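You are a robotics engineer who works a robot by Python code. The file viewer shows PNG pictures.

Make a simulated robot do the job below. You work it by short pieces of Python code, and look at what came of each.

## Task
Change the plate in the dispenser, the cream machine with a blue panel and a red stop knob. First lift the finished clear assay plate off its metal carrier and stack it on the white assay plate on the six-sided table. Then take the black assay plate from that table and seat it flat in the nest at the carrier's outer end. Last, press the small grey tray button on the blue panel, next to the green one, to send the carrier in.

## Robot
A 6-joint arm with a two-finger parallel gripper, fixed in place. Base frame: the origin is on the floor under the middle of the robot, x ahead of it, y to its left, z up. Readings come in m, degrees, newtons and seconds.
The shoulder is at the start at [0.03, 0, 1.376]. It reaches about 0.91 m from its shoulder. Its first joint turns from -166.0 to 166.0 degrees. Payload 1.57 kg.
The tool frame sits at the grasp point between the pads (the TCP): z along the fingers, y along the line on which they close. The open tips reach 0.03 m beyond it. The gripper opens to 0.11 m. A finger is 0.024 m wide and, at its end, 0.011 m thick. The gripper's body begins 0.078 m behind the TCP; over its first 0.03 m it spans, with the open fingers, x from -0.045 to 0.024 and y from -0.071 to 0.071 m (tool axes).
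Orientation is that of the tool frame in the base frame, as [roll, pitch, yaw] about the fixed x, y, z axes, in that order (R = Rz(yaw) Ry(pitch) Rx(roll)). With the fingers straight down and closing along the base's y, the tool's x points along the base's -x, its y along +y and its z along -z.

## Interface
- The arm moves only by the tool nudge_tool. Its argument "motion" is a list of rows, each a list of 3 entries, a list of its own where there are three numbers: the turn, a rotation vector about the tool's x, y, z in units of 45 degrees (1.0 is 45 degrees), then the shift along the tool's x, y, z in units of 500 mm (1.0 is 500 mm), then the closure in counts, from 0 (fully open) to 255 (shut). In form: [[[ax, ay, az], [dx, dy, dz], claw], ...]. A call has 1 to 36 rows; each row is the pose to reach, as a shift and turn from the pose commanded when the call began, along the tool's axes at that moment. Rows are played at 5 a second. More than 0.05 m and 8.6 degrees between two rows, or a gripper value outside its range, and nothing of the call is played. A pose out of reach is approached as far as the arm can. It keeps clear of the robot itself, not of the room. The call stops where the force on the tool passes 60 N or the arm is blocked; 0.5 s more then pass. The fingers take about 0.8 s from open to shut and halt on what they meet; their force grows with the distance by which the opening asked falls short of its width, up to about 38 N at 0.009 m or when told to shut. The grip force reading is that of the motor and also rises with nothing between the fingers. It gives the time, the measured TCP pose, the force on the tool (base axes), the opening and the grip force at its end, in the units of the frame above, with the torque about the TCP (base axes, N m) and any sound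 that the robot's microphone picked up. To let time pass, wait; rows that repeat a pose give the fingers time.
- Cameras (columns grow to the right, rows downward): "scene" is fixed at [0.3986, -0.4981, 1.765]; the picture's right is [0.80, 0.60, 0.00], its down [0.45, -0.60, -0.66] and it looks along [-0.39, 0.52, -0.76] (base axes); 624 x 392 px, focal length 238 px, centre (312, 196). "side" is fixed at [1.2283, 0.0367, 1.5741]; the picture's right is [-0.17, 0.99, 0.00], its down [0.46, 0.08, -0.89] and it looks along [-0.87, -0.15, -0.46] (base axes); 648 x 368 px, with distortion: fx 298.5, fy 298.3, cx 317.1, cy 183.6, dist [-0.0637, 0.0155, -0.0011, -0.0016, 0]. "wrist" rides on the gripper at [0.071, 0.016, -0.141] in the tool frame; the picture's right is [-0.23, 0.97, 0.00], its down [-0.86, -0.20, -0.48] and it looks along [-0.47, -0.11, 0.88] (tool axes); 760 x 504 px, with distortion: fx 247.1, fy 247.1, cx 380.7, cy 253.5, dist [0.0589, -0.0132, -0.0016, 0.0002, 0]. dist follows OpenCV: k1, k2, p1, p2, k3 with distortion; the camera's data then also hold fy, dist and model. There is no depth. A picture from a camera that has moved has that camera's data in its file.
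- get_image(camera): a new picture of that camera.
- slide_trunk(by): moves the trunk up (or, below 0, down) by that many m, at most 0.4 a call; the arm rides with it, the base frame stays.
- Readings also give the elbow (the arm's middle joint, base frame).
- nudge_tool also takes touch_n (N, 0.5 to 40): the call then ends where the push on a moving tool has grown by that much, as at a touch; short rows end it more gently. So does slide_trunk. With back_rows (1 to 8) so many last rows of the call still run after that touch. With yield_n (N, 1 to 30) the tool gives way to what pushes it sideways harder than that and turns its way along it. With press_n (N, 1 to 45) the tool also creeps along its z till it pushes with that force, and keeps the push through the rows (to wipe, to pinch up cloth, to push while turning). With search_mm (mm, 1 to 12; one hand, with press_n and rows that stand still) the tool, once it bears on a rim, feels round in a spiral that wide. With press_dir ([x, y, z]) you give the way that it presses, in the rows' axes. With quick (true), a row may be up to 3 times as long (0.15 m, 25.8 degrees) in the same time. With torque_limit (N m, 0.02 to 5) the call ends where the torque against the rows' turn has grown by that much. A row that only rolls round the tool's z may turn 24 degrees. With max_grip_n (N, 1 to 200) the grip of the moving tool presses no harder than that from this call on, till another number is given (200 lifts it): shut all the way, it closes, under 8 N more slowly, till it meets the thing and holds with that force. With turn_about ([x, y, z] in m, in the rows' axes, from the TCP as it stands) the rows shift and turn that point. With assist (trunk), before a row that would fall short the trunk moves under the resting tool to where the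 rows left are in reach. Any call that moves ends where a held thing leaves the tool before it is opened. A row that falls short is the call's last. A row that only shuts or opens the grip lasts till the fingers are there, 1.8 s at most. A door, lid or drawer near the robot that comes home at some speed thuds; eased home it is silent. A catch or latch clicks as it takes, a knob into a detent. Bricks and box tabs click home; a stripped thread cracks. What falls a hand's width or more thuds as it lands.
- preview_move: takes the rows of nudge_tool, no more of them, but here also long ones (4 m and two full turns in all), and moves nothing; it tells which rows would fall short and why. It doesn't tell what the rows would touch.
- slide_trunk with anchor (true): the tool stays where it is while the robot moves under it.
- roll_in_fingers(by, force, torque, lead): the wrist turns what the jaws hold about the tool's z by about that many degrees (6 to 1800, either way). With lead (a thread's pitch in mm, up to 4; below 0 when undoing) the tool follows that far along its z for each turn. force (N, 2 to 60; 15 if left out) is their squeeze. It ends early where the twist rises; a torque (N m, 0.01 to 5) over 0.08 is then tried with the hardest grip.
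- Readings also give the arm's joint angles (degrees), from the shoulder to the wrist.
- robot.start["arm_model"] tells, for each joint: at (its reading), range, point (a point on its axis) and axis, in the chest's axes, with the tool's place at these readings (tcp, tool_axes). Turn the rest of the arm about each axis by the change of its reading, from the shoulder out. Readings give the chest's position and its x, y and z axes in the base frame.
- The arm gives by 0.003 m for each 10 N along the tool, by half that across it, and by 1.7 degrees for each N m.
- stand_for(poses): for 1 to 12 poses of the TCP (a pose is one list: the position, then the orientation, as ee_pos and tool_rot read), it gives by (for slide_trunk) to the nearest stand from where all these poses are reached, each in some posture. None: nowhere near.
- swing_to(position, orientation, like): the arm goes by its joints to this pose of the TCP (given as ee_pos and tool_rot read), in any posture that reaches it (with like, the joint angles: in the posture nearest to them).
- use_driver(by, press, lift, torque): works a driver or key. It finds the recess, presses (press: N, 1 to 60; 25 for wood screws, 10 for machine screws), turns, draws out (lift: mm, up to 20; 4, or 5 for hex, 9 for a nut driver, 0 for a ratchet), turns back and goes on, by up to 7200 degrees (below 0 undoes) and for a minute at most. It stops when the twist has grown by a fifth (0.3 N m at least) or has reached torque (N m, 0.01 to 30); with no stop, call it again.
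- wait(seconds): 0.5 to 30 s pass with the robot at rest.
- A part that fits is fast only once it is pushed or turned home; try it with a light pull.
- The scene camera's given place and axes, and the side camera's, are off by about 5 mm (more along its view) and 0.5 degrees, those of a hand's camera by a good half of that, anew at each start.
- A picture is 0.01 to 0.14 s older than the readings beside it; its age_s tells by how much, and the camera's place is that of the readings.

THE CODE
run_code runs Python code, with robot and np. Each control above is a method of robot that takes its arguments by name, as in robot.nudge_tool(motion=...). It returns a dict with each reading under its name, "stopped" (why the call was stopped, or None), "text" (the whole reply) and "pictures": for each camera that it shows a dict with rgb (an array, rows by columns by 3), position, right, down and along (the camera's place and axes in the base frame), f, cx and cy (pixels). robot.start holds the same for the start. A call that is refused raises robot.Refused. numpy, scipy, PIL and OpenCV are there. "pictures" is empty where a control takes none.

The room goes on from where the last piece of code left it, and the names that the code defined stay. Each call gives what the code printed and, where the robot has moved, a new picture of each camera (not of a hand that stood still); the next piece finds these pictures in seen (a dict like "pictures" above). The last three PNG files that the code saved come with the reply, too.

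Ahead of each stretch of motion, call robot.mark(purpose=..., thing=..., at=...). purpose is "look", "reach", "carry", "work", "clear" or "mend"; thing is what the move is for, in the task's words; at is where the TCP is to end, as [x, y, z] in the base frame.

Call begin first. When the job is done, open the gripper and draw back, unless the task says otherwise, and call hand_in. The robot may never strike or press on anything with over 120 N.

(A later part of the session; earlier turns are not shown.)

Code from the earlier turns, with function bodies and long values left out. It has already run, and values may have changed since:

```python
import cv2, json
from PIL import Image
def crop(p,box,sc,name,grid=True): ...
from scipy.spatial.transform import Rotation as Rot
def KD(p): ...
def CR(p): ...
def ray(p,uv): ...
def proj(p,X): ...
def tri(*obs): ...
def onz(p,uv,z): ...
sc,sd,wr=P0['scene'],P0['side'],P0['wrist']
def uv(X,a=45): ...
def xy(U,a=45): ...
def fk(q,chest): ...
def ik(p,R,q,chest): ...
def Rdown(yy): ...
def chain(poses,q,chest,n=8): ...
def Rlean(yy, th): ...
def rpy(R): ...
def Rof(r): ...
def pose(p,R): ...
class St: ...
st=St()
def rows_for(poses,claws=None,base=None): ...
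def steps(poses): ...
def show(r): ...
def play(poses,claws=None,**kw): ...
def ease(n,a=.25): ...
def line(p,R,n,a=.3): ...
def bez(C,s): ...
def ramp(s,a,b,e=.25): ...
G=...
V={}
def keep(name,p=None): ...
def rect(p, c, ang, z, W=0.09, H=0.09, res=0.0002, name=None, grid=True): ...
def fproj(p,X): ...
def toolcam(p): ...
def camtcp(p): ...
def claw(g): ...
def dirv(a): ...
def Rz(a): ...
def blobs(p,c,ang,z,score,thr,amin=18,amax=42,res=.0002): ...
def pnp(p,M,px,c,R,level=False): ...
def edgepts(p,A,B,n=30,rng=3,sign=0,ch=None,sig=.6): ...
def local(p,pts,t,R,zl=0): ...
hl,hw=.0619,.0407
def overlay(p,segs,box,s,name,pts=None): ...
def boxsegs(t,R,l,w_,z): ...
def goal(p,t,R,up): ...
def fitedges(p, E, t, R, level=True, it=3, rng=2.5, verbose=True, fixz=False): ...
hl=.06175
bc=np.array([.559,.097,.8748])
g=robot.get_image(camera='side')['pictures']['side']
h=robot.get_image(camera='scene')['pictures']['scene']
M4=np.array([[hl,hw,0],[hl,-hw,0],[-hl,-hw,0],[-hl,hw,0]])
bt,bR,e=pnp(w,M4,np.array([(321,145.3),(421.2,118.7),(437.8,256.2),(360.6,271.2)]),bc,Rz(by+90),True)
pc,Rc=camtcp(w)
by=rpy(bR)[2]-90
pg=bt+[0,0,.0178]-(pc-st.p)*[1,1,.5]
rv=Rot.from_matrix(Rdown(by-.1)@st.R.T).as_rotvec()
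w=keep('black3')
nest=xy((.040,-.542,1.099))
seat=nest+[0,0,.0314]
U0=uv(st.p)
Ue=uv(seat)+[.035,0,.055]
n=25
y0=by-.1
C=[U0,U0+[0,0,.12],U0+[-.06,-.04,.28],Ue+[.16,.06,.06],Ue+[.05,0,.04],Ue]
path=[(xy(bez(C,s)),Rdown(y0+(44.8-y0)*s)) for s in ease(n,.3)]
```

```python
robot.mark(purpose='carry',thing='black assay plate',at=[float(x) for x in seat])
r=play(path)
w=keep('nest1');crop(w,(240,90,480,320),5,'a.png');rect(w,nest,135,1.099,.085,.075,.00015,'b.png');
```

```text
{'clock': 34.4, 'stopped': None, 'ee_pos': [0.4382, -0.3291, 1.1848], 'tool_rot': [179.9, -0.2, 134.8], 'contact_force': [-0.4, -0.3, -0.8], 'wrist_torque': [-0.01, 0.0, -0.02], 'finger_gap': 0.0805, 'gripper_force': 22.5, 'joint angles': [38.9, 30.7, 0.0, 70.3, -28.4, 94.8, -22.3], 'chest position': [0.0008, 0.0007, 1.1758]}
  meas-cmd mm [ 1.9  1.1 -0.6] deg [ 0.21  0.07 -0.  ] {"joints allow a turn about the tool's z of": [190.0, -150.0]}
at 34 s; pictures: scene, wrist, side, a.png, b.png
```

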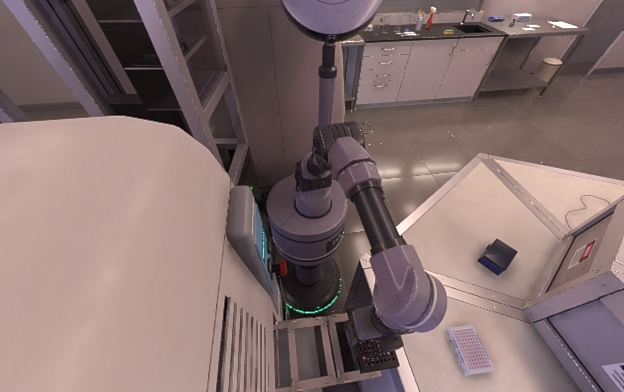

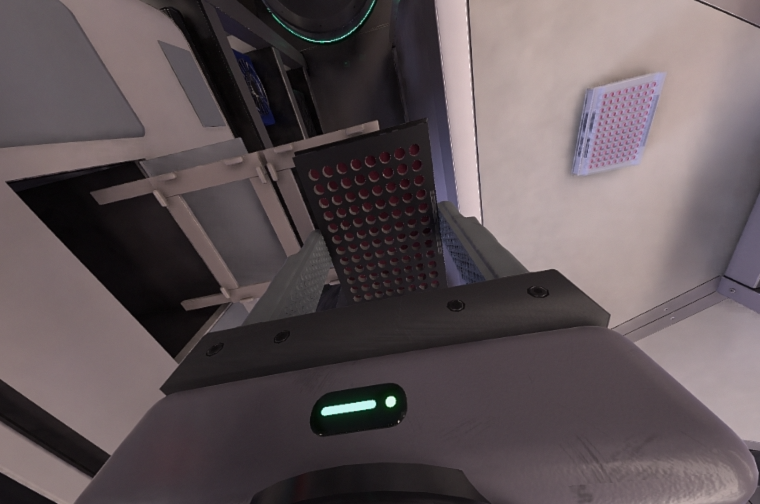

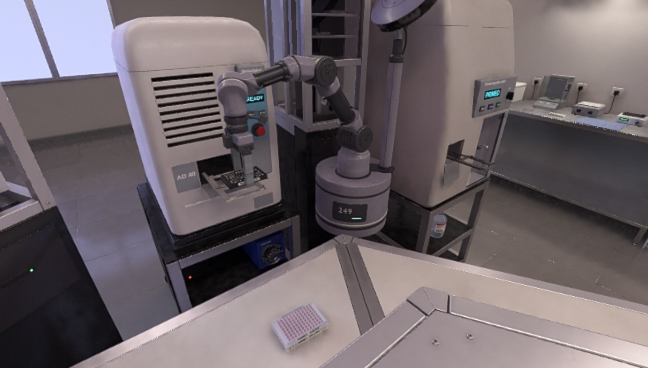

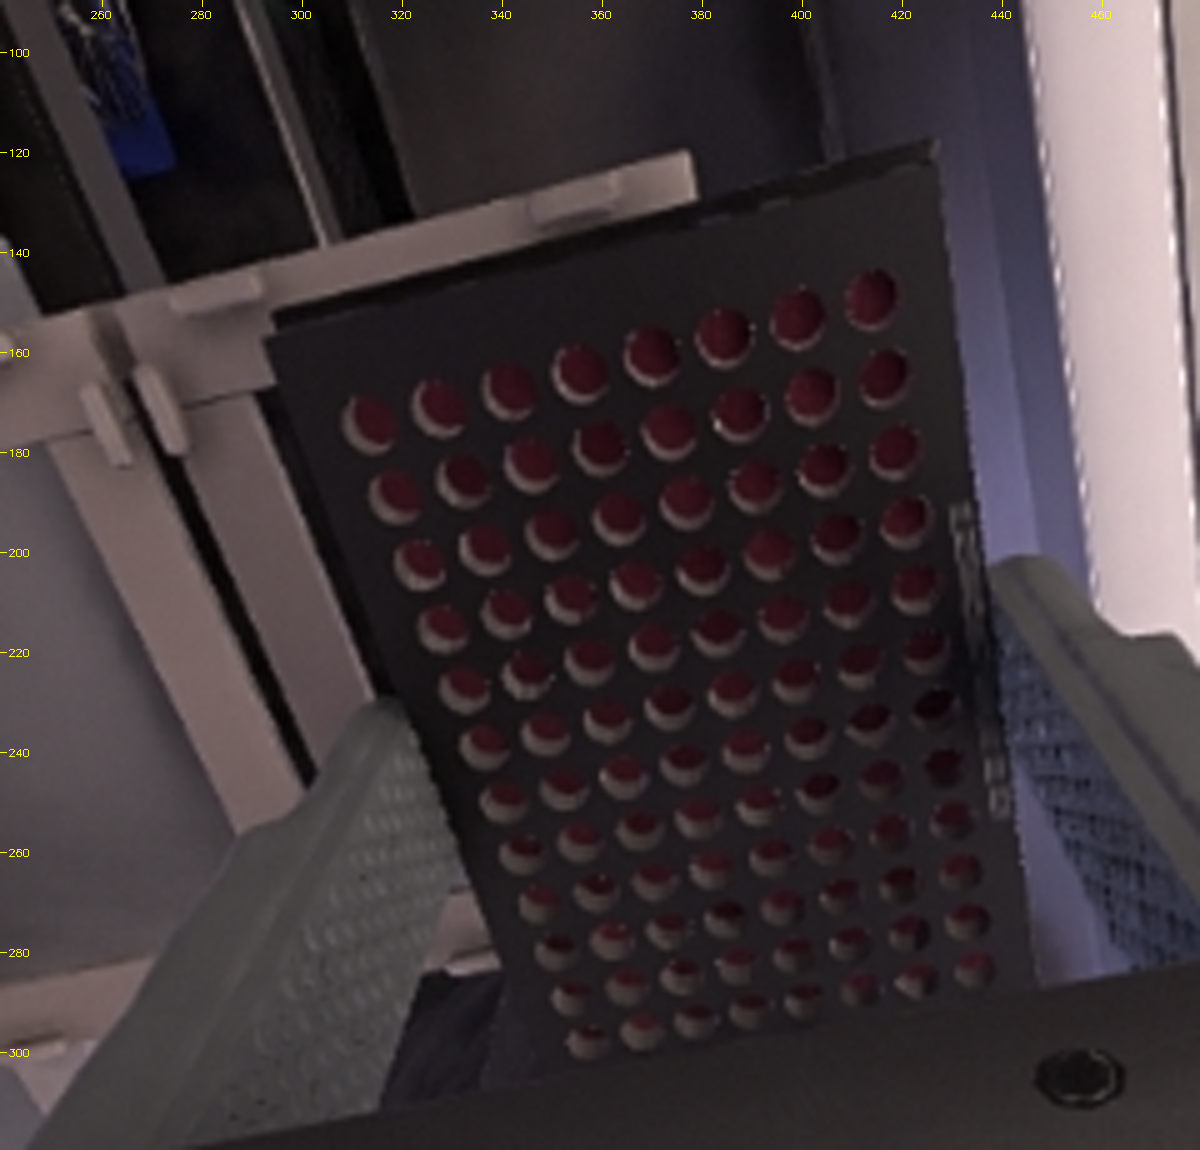

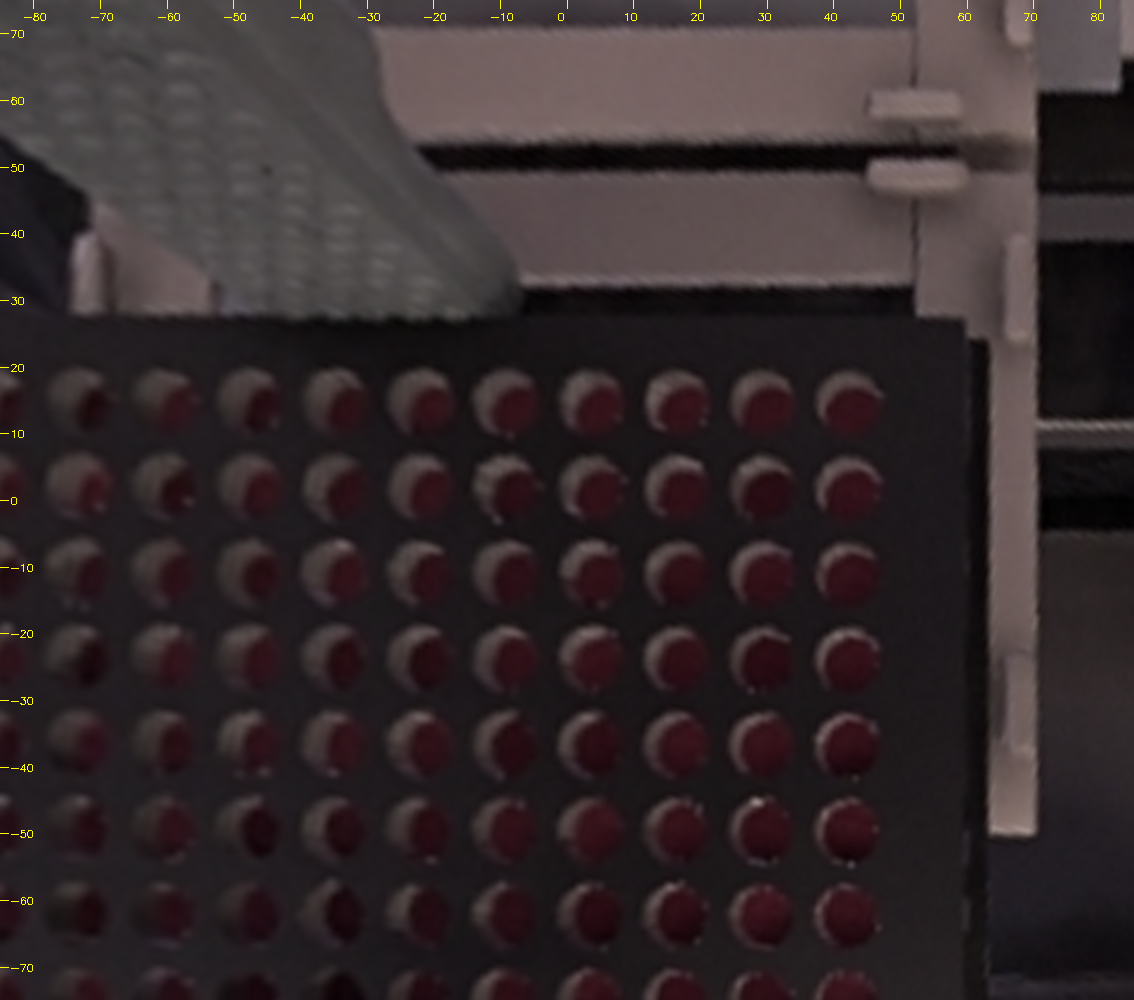

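```python
tc=toolcam(V['black3']);Rg=Rdown(45)
ht=np.array([0,0,.017]);hR=Rg.T@Rz(135)
M=np.array([[hl,hw,0],[hl,-hw,0],[-.0495,.0315,0],[-.0495,-.0315,0],[.0495,.0315,0],[.0495,-.0315,0]])
ht,hR,e=pnp(tc,M,np.array([(292,157.3),(427.5,121.7),(357,297.6),(434.5,283.2),(313.5,174.3),(414.5,149.2)]),ht,hR);print(ht,rpy(Rz(135).T@Rg@hR),e)
tc=toolcam(w)
ht,hR,e=pnp(tc,M,np.array([(292.3,157.3),(427.3,121.9),(357,297.8),(434.5,283.3),(313.5,174.3),(414,149.3)]),ht,hR);print(ht,rpy(Rz(135).T@Rg@hR),e)
nR=Rz(135)
for nm,A,B,k in [('rail out',(.0705,-.02,0),(.0705,.02,0),0),('rail out2',(.0705,.09,0),(.0705,.12,0),0),('rail in',(.0523,.075,0),(.0523,.13,0),0),('far in',(-.0523,.09,0),(-.0523,.13,0),0),('end',(.0645,-.05,0),(.069,-.05,0),1),('bar out',(-.01,.0495,0),(.04,.0495,0),1),('bar in',(0,.033,0),(.048,.033,0),1)]:
    L=local(w,edgepts(w,nest+nR@A,nest+nR@B,rng=2),nest,nR);print(nm,np.round(np.median(L[:,k])*1e3,2),np.round(L[:,k].std()*1e3,2),'slope deg',np.round(np.degrees(np.polyfit(L[:,1-k],L[:,k],1)[0]),2))
pg,Rg_=goal(w,nest,nR,.0144+.011);print(uv(pg),rpy(Rg_),camtcp(w)[0]-st.p)
a=rect(w,nest+.05*dirv(225),135,1.099,.085,.12,.0002);b=rect(V['hover1'],nest+.05*dirv(225),135,1.099,.085,.12,.0002);Image.fromarray(np.hstack([a,b])).save('a.png')
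```

```text
[0.0005 0.0002 0.0182] [ 0.1588 -0.0247 -0.1397] 0.21939324043583594
[0.0004 0.0001 0.0185] [ 0.1148  0.3496 -0.1114] 0.24280412899217246
rail out 70.5 0.07 slope deg -0.02
rail out2 70.06 0.18 slope deg 0.34
rail in 52.46 0.13 slope deg -0.19
far in -53.62 1.38 slope deg -3.26
end -50.24 0.06 slope deg -2.22
bar out 49.4 0.05 slope deg -0.06
bar in 32.1 0.07 slope deg 0.12
delta world mm [-25.2011 -27.0061 -41.8831] deg [0.1107 0.1599 0.2862]
[ 0.0381 -0.5433  1.1435] [-179.965    -0.1913  135.0862] [ 0.0008  0.0018 -0.0006]
at 34 s; pictures: a.png
```

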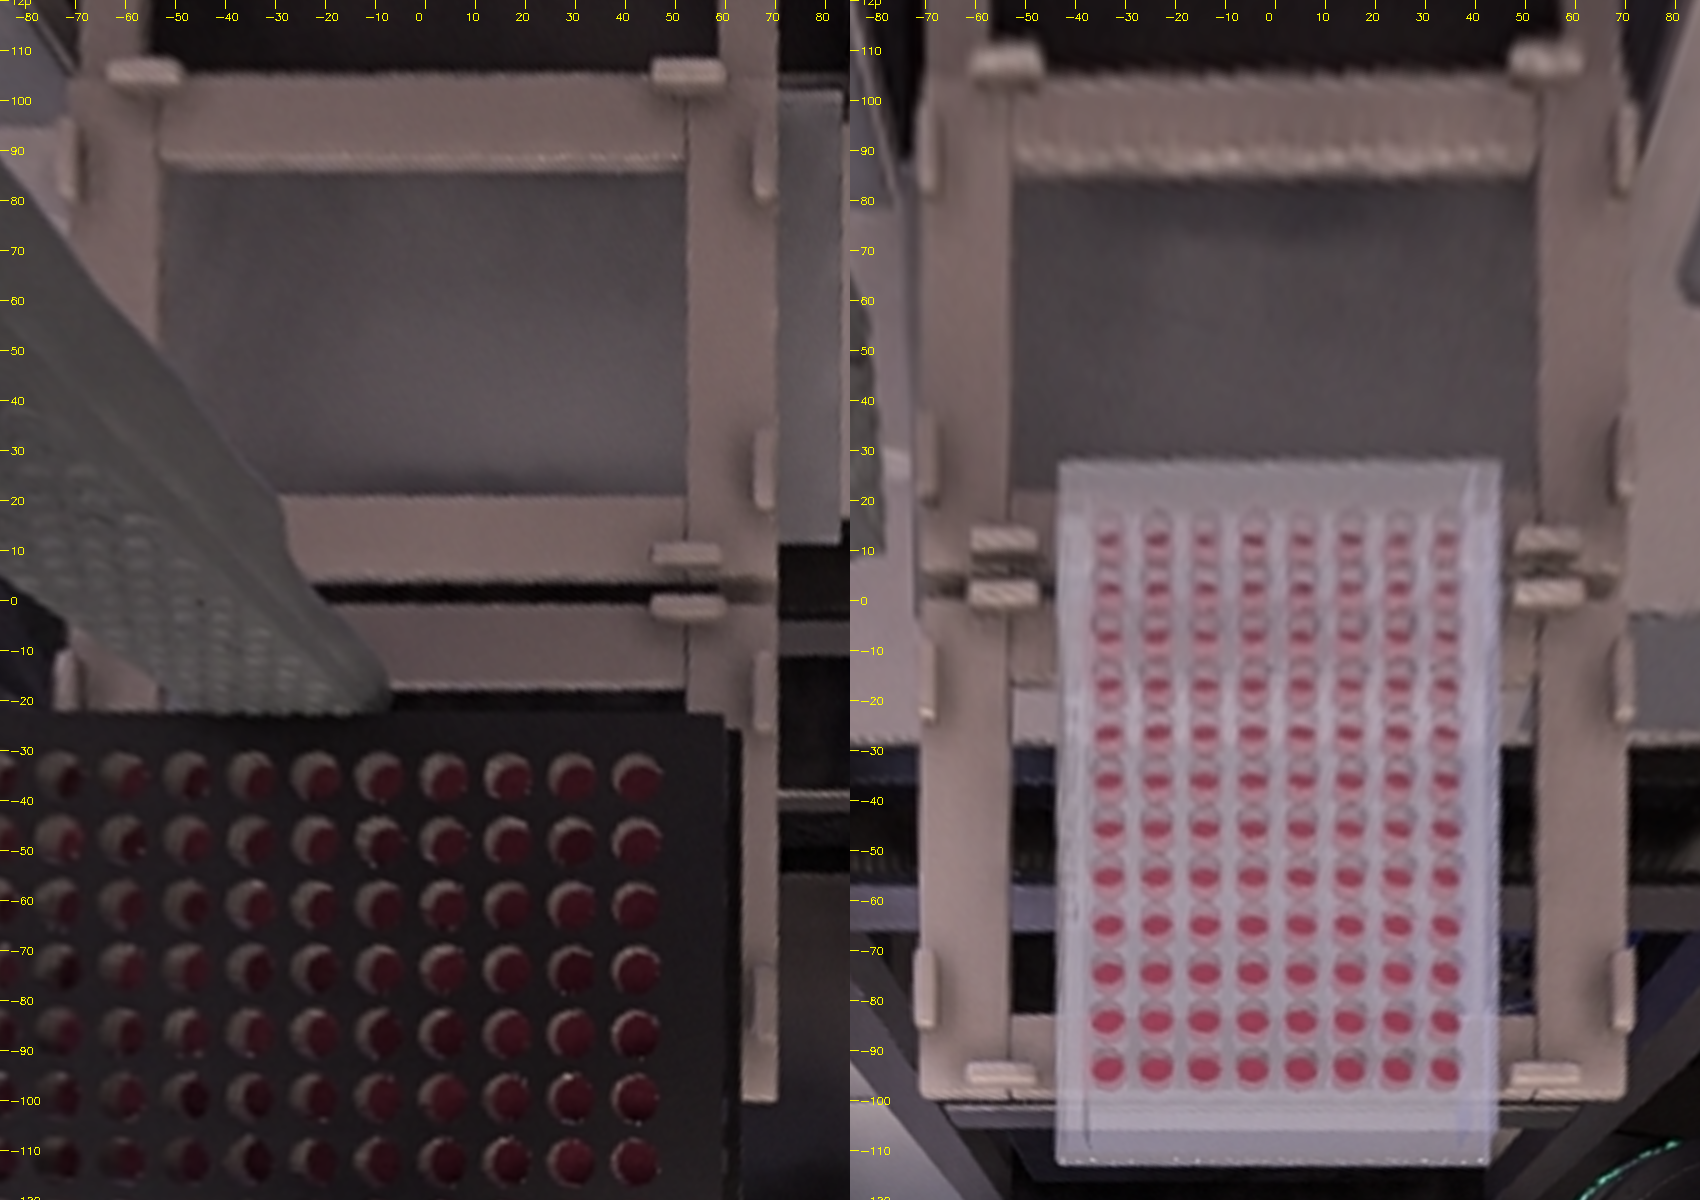

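```python
ht=np.array([.00045,.00015,.0183]);hR=Rdown(45).T@Rz(135)@Rot.from_euler('xyz',[.13,.15,-.12],degrees=True).as_matrix()
pg=xy((.0394,-.5429,1.1435));n=8
C=[st.p,st.p*.35+pg*.65+[0,0,.015],pg+[0,0,.012],pg];rv=Rot.from_matrix(Rdown(45.0)@st.R.T).as_rotvec()
path=[(bez(C,s),Rot.from_rotvec(rv*s).as_matrix()@st.R) for s in ease(n,.4)]
r=play(path)
w=keep('nest2');crop(w,(250,90,480,320),5,'a.png');rect(w,nest,135,1.099,.085,.075,.00015,'b.png')
def nestedges(w):
    for nm,A,B,k in [('rail out',(.0705,-.02,0),(.0705,.02,0),0),('rail out2',(.0705,.09,0),(.0705,.12,0),0),('rail in',(.0523,.075,0),(.0523,.13,0),0),('end',(.064,-.05,0),(.069,-.05,0),1),('end2',(.015,-.05,0),(.04,-.05,0),1),('bar out',(.015,.0495,0),(.04,.0495,0),1),('bar2',(.01,.071,0),(.048,.071,0),1)]:
        L=local(w,edgepts(w,nest+nR@A,nest+nR@B,rng=2.5),nest,nR);print(nm,np.round(np.median(L[:,k])*1e3,2),np.round(L[:,k].std()*1e3,2),'slope deg',np.round(np.degrees(np.polyfit(L[:,1-k],L[:,k],1)[0]),2))
nestedges(w)
pc,Rc=camtcp(w);print('plate bottom centre in nest frame mm',nR.T@(pc+Rc@ht-[0,0,.0144]-nest)*1e3,rpy(nR.T@Rc@hR))
```

```text
{'clock': 36.3, 'stopped': None, 'ee_pos': [0.4134, -0.3558, 1.1449], 'tool_rot': [179.9, -0.2, 134.8], 'contact_force': [0.4, -0.6, -0.4], 'wrist_torque': [0.02, -0.02, -0.01], 'finger_gap': 0.0805, 'gripper_force': 21.9, 'joint angles': [43.0, 31.4, 0.0, 76.4, -24.9, 86.0, -22.8], 'chest position': [0.0009, 0.0007, 1.1758]}
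  meas-cmd mm [1.7 0.2 1.4] deg [ 0.21  0.07 -0.2 ] {"joints allow a turn about the tool's z of": [190.0, -150.0]}
rail out 69.16 0.01 slope deg -0.05
rail out2 69.07 0.18 slope deg -0.38
rail in 50.89 0.11 slope deg 0.0
end -49.69 0.05 slope deg 1.25
end2 -49.72 0.23 slope deg -0.38
bar out 50.88 0.07 slope deg -0.3
bar2 71.08 0.07 slope deg -0.28
plate bottom centre in nest frame mm [-1.6956  0.5189 12.3802] [ 0.066   0.0666 -0.421 ]
at 36 s; pictures: scene, wrist, side, a.png, b.png
```

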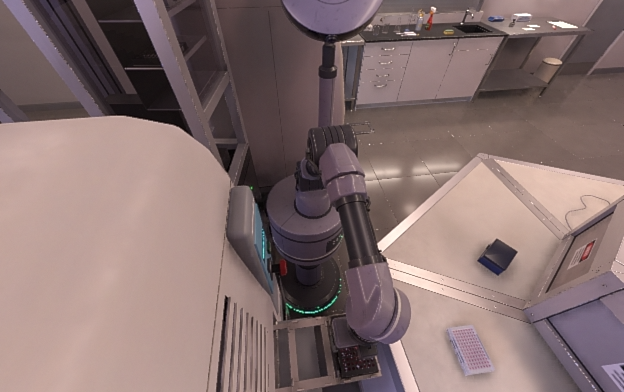

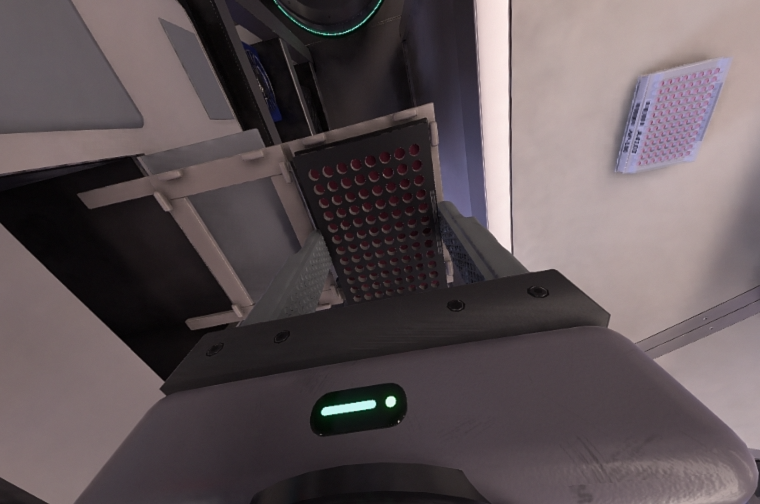

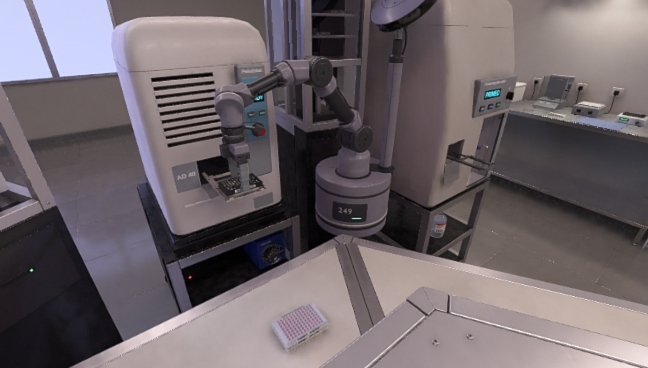

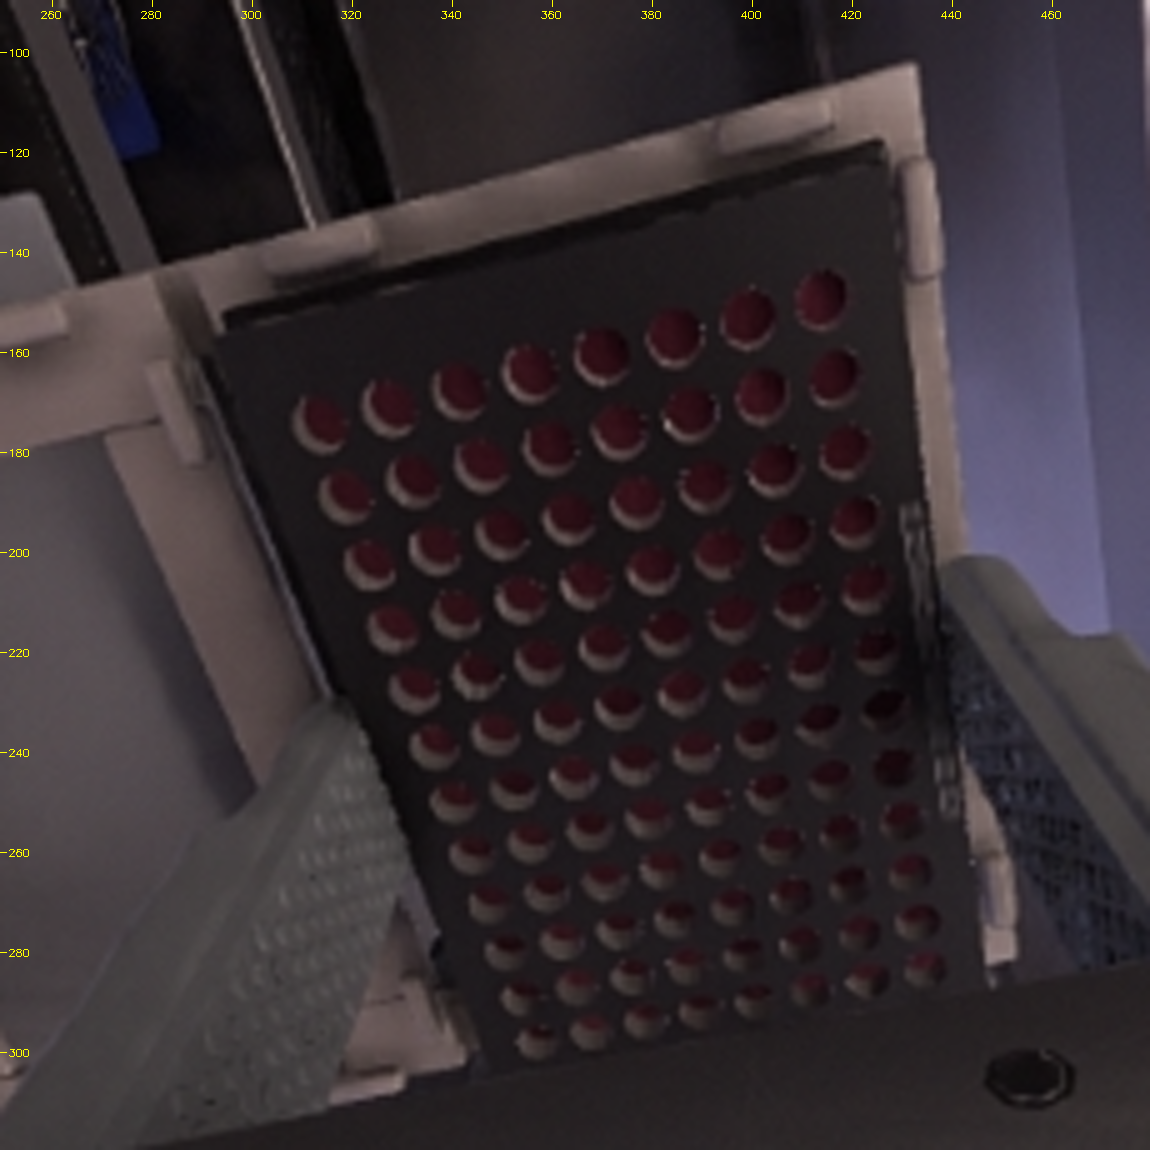

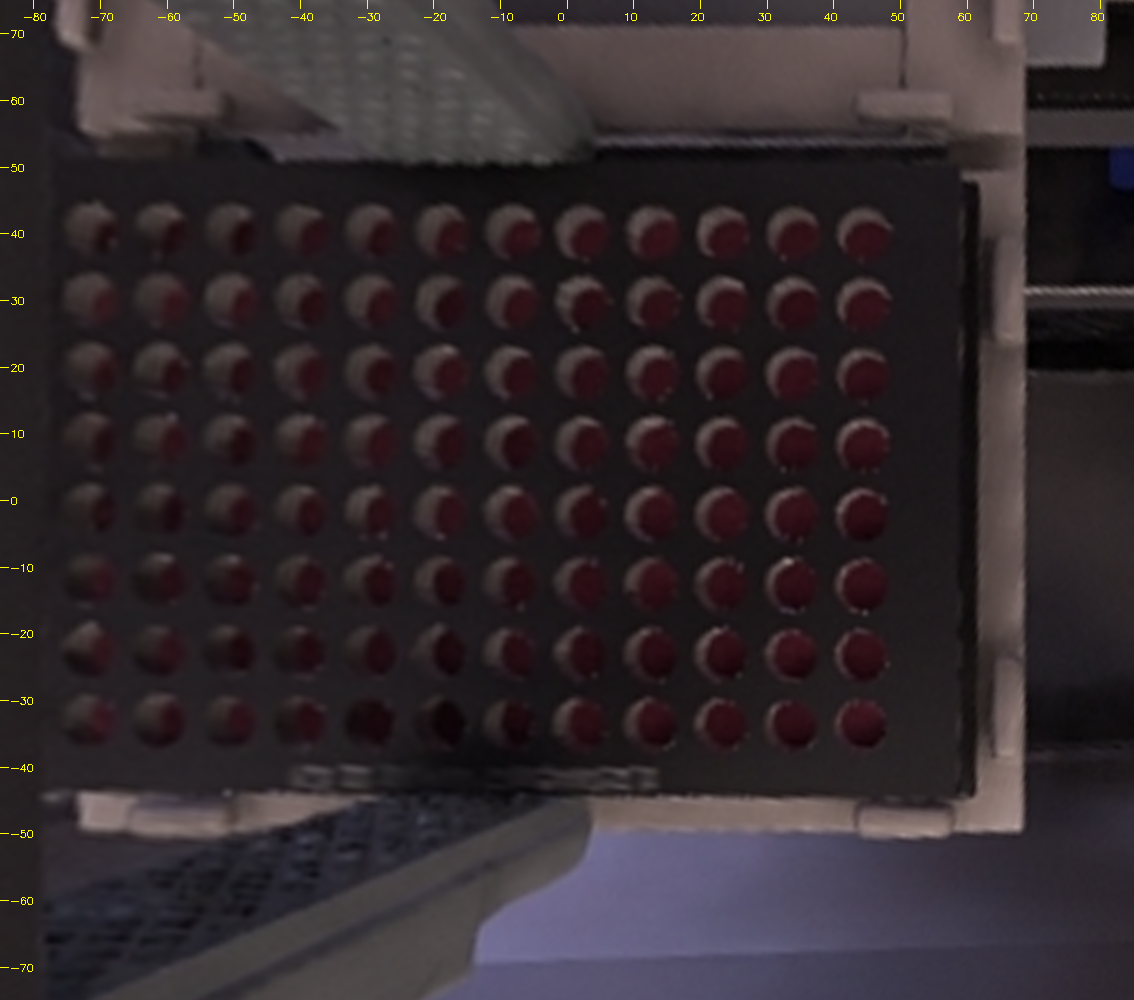

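```python
pb=st.p.copy();Rb=Rdown(45.2)
robot.mark(purpose='carry',thing='black assay plate',at=[float(x) for x in pb-[0,0,.012]])
path=[(pb+.0003*dirv(45)*min(1,(i+1)/2)-[0,0,d],Rb) for i,d in enumerate([.0025,.0055,.008,.0095,.0105,.0115,.0125,.0135,.0145,.0155])]
r=play(path,touch_n=3)
print((np.array(r['ee_pos'])-pb)*1e3)
w=keep('nest3');a=crop(w,(250,90,480,320),5,'a.png');Image.fromarray((255*(a/255.)**.6).astype(np.uint8)).save('a.png');rect(w,nest,135,1.099,.085,.075,.00015,'b.png')
nestedges(w)
pc,Rc=camtcp(w);print('plate bottom centre in nest frame mm',nR.T@(pc+Rc@ht-[0,0,.0144]-nest)*1e3,rpy(nR.T@Rc@hR))
crop(robot.get_image(camera='side')['pictures']['side'],(195,150,280,210),12,'c.png');
```

```text
{'clock': 38.3, 'stopped': "stopped in row 7: the force on the tool changed by as much as was asked; the commanded pose now lies on the row's line, as far along as the tool got", 'ee_pos': [0.412, -0.356, 1.1319], 'tool_rot': [179.8, -0.1, 135.3], 'contact_force': [-0.2, 0.3, 1.1], 'wrist_torque': [-0.09, -0.02, -0.01], 'finger_gap': 0.0805, 'gripper_force': 22.4, 'joint angles': [42.9, 31.8, 0.0, 77.8, -24.0, 83.6, -22.3], 'chest position': [0.0007, 0.0007, 1.1758]}
  meas-cmd mm [0. 0. 0.] deg [0. 0. 0.] {"joints allow a turn about the tool's z of": [190.0, -150.0], 'stopped in row 7': "the force on the tool changed by as much as was asked; the commanded pose now lies on the row's line, as far along as the tool got"}
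[  0.2517   0.0283 -11.6   ]
rail out 71.83 0.02 slope deg 0.07
rail out2 71.91 0.12 slope deg 0.21
rail in 53.89 0.03 slope deg 0.02
end -49.91 0.05 slope deg 0.87
end2 -49.87 0.41 slope deg -1.31
bar out 50.33 0.04 slope deg 0.07
bar2 70.76 0.05 slope deg -0.17
plate bottom centre in nest frame mm [1.7642 0.1219 0.8458] [ 0.0527 -0.0406  0.1635]
at 38 s; pictures: scene, wrist, side, a.png, b.png, c.png
```

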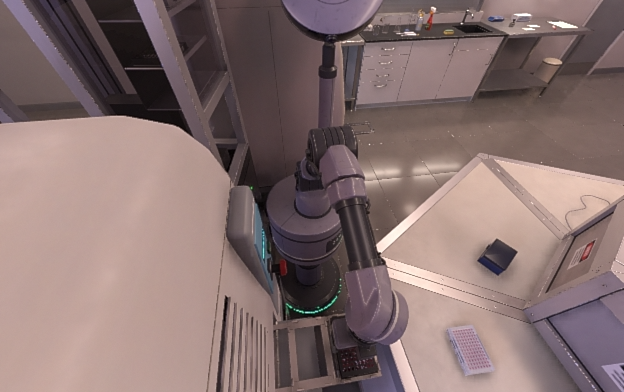

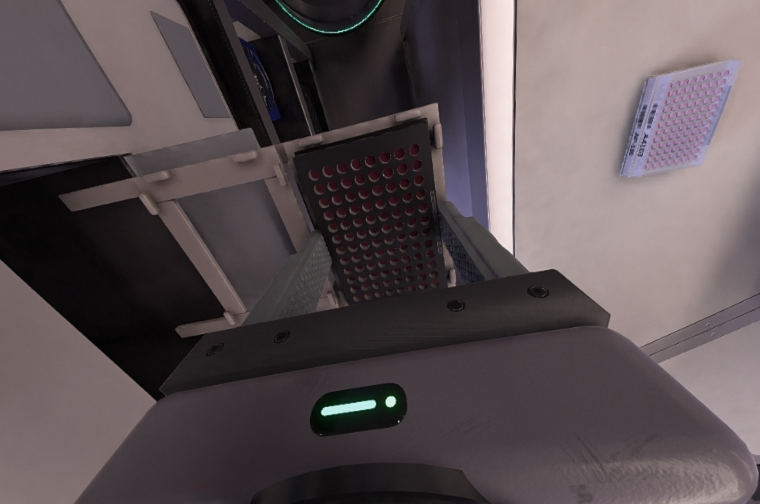

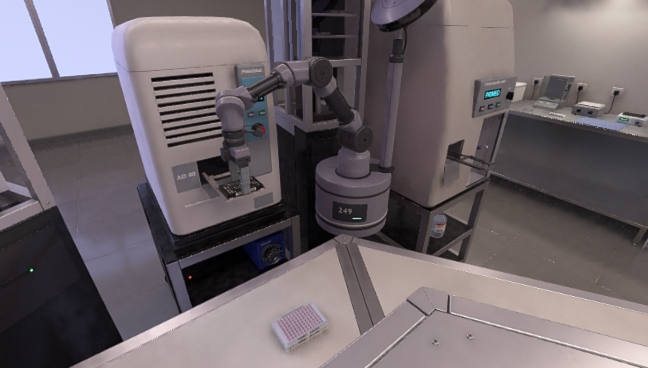

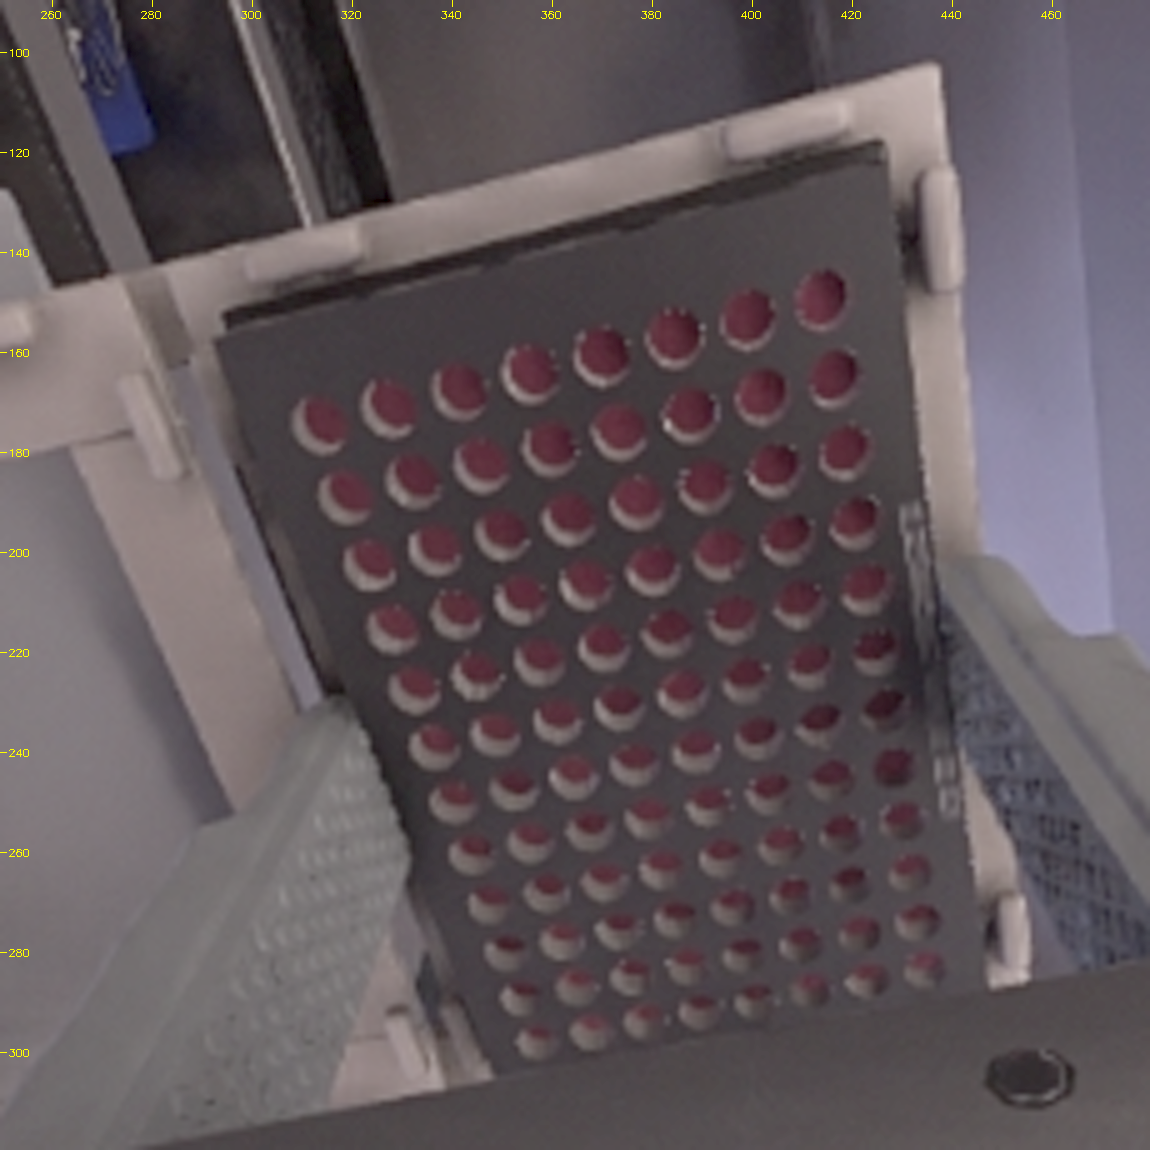

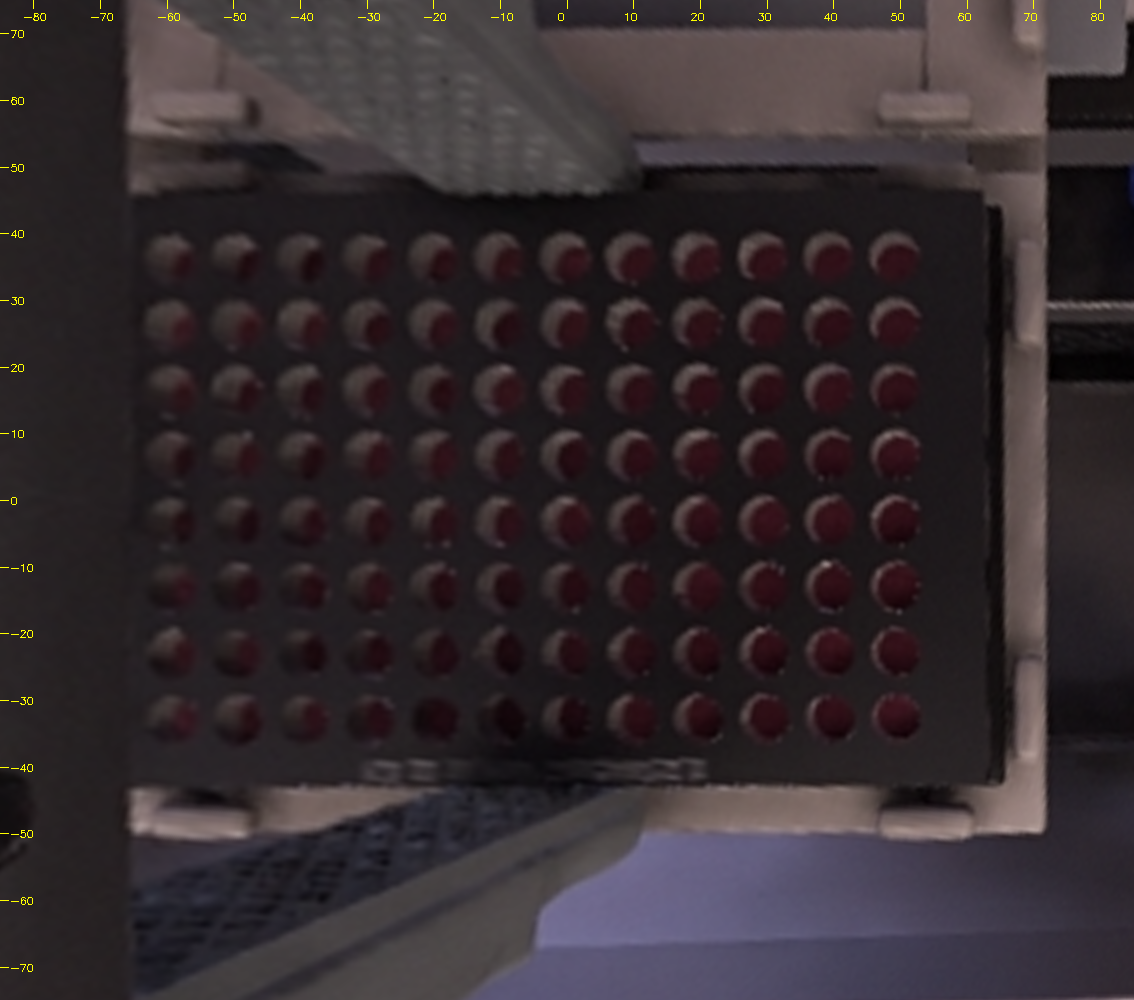

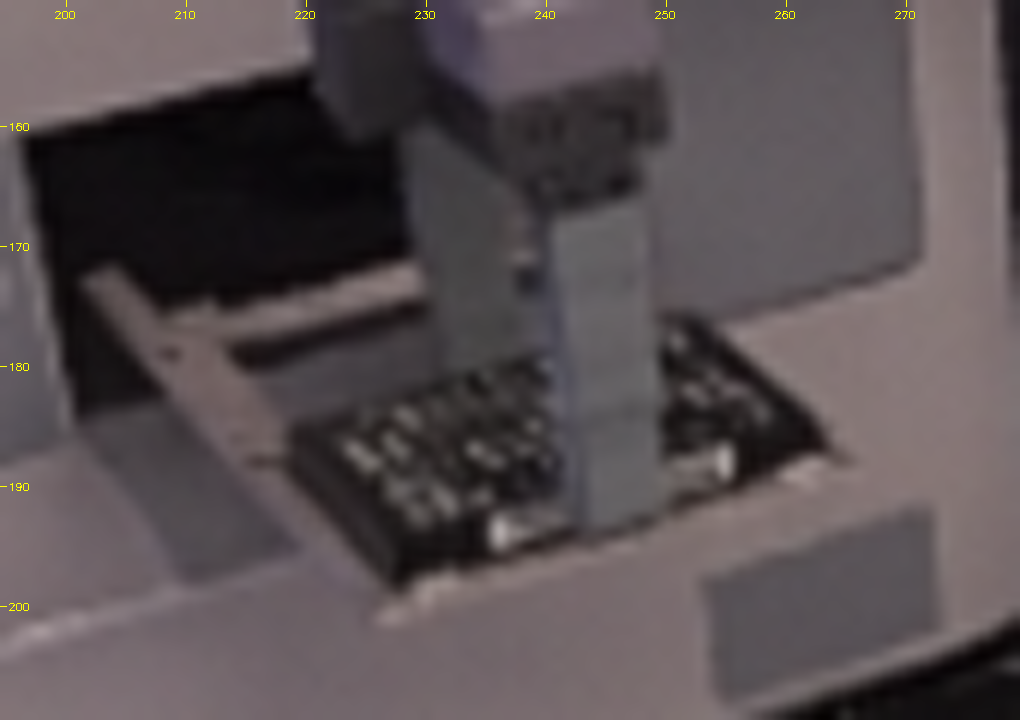

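```python
st.R=Rb;st.p=np.r_[(pb+.0003*dirv(45))[:2],1.1319]
robot.mark(purpose='clear',thing='black assay plate',at=[float(x) for x in st.p])
r=play([(st.p,st.R)],claw(.1))
w=keep('nest4');a=crop(w,(250,90,480,320),4,'a.png');Image.fromarray((255*(a/255.)**.6).astype(np.uint8)).save('a.png')
def rectp(p,u,name=None,res=.0002,W=.07,H=.09,c=(-.40,1.28)):
    vs=c[0]+np.arange(-W,W,res);zs=c[1]+np.arange(H,-H,-res)
    X=u*dirv(45)+vs[None,:,None]*dirv(135)+zs[:,None,None]*np.array([0,0,1.])
    m=fproj(p,X.reshape(-1,3)).reshape(len(zs),len(vs),2).astype(np.float32)
    im=cv2.remap(np.array(p['rgb']),m[...,0],m[...,1],cv2.INTER_CUBIC)
    for k in range(-9,10):
        x=int(round((k*.01+W)/res));y=int(round((H-k*.01)/res))
        cv2.line(im,(x,0),(x,8),(255,255,0),1);cv2.putText(im,str(int(round(c[0]*1e3+k*10))),(x-16,20),0,.35,(255,255,0),1)
        cv2.line(im,(0,y),(8,y),(255,255,0),1);cv2.putText(im,str(int(round(c[1]*1e3+k*10))),(10,y+4),0,.35,(255,255,0),1)
    if name: Image.fromarray(im).save(name)
    return im
Image.fromarray(np.hstack([rectp(V['high'],-.1275),rectp(sd,-.1275)])).save('b.png')
def Rpress(tilt): return Rot.from_rotvec(dirv(135)*np.radians(tilt)).as_matrix()@Rdown(45)
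Rp=Rpress(68);print([uv(Rp[:,i]) for i in range(3)])
tipT=np.array([0,-.005,.028]);btn=xy((-.1275,-.4095,1.297))
pre=btn+.04*dirv(45)-Rp@tipT;print(uv(pre))
U0=uv(st.p);Ue=uv(pre);n=20
C=[U0,U0+[0,0,.09],U0+[0,.02,.14],Ue+[.07,0,0],Ue]
ts=np.linspace(0,1,n+1)[1:]
path=[(xy(bez(C,s)),Rpress(68*ramp(t,.22,1,.3))) for s,t in zip(ease(n,.3),ts)]
cl=[claw(.1)+(255-claw(.1))*np.clip((t-.35)/.4,0,1) for t in ts]
print(steps(path));q=np.array(r['joint angles']);ch=np.array(r['chest position'])
for (p,R),c in zip(path,cl):
    q,e=ik(p,R,q,ch);G2=G.copy();G2[:4,1]=np.sign(G2[:4,1])*(.012+.055*(1-c/255))
    W=np.array([uv(p+R@g) for g in G2]);print(uv(p),int(c),np.round(q),round(e,4),'min u',W[np.argmin(W[:,0])])
print(robot.preview_move(motion=rows_for(path+[(pre-.05*dirv(45),Rp)],cl+[255]))['text'])
```

```text
{'clock': 39.1, 'stopped': None, 'ee_pos': [0.412, -0.356, 1.1319], 'tool_rot': [179.8, -0.1, 135.3], 'contact_force': [-0.6, 0.1, -0.2], 'wrist_torque': [-0.02, -0.01, -0.04], 'finger_gap': 0.1001, 'gripper_force': 0.1, 'joint angles': [42.9, 31.8, 0.0, 77.8, -24.0, 83.6, -22.3], 'chest position': [0.0008, 0.0007, 1.1758]}
  meas-cmd mm [ 0.  -0.2  0. ] deg [ 0.21 -0.07  0.1 ] {'mean force': [0.14, -0.1, -0.42], "joints allow a turn about the tool's z of": [190.0, -150.0]}
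[array([0., 1., 0.]), array([ 0.3746,  0.    , -0.9272]), array([-0.9272,  0.    , -0.3746])]
[-0.0597 -0.4095  1.3029]
(np.float64(0.020046200490538537), np.float64(6.227106227106239))
[ 0.0397 -0.5429  1.1341] 23 [ 43.  32.   0.  78. -24.  83. -22.] 0.0 min u [-0.0353 -0.5129  1.2121]
[ 0.0397 -0.5428  1.1404] 23 [ 43.  31.   0.  77. -25.  85. -23.] 0.0 min u [-0.0353 -0.5128  1.2184]
[ 0.0397 -0.5425  1.1506] 23 [ 43.  31.   0.  76. -25.  87. -23.] 0.0 min u [-0.0353 -0.5875  1.2286]
[ 0.0396 -0.5416  1.1642] 23 [ 43.  30.   0.  75. -26.  89. -24.] 0.0 min u [-0.0354 -0.5866  1.2422]
[ 0.0393 -0.5394  1.1805] 23 [ 43.  30.   0.  73. -28.  93. -26.] 0.0 min u [-0.0353 -0.5844  1.2588]
[ 0.0386 -0.5351  1.1989] 23 [ 42.  29.   0.  71. -31.  96. -26.] 0.0 min u [-0.0341 -0.5051  1.2791]
[ 0.0371 -0.5281  1.217 ] 23 [ 41.  27.   0.  70. -35. 100. -26.] 0.0 min u [-0.0316 -0.5731  1.3006]
[ 0.0346 -0.5187  1.2332] 52 [ 39.  26.   0.  70. -41. 103. -26.] 0.0 min u [-0.0278 -0.5637  1.3216]
[ 0.031  -0.5071  1.2477] 81 [ 37.  24.   0.  71. -47. 105. -24.] 0.0 min u [-0.0243 -0.5191  1.2306]
[ 0.0261 -0.4936  1.2604] 110 [ 34.  22.   0.  73. -54. 108. -23.] 0.0 min u [-0.0249 -0.5056  1.2473]
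[ 0.0197 -0.4787  1.2714] 139 [ 32.  20.   0.  76. -61. 110. -21.] 0.0 min u [-0.0268 -0.4907  1.2611]
[ 0.0115 -0.4631  1.2808] 168 [ 30.  18.   0.  80. -68. 112. -19.] 0.0 min u [-0.0306 -0.4511  1.2723]
[ 0.0015 -0.4475  1.2886] 197 [ 28.  16.   0.  84. -74. 114. -18.] 0.0 min u [-0.0364 -0.4595  1.2807]
[-0.0104 -0.4331  1.2948] 226 [ 26.  14.   0.  89. -81. 115. -16.] 0.0 min u [-0.0446 -0.4211  1.2866]
[-0.0233 -0.4219  1.2989] 255 [ 25.  13.   0.  93. -86. 116. -14.] 0.0 min u [-0.0542 -0.4099  1.2896]
[-0.0352 -0.415   1.3012] 255 [ 24.  12.   0.  97. -92. 118. -12.] 0.0 min u [-0.067  -0.427   1.2951]
[-0.0454 -0.4113  1.3023] 255 [ 24.  12.   0. 100. -96. 119. -11.] 0.0 min u [-0.0775 -0.3993  1.2989]
[-0.0532 -0.4099  1.3027] 255 [ 24.  13.   0. 102. -99. 119. -10.] 0.0 min u [-0.0854 -0.3979  1.3011]
[-0.058  -0.4095  1.3028] 255 [  25.   13.    0.  103. -101.  120.   -9.] 0.0 min u [-0.0903 -0.4215  1.3024]
[-0.0597 -0.4095  1.3029] 255 [  25.   13.    0.  103. -102.  120.   -9.] 0.0 min u [-0.092  -0.4215  1.3027]
every row is in reach
at 39 s; pictures: scene, wrist, side, a.png, b.png
```

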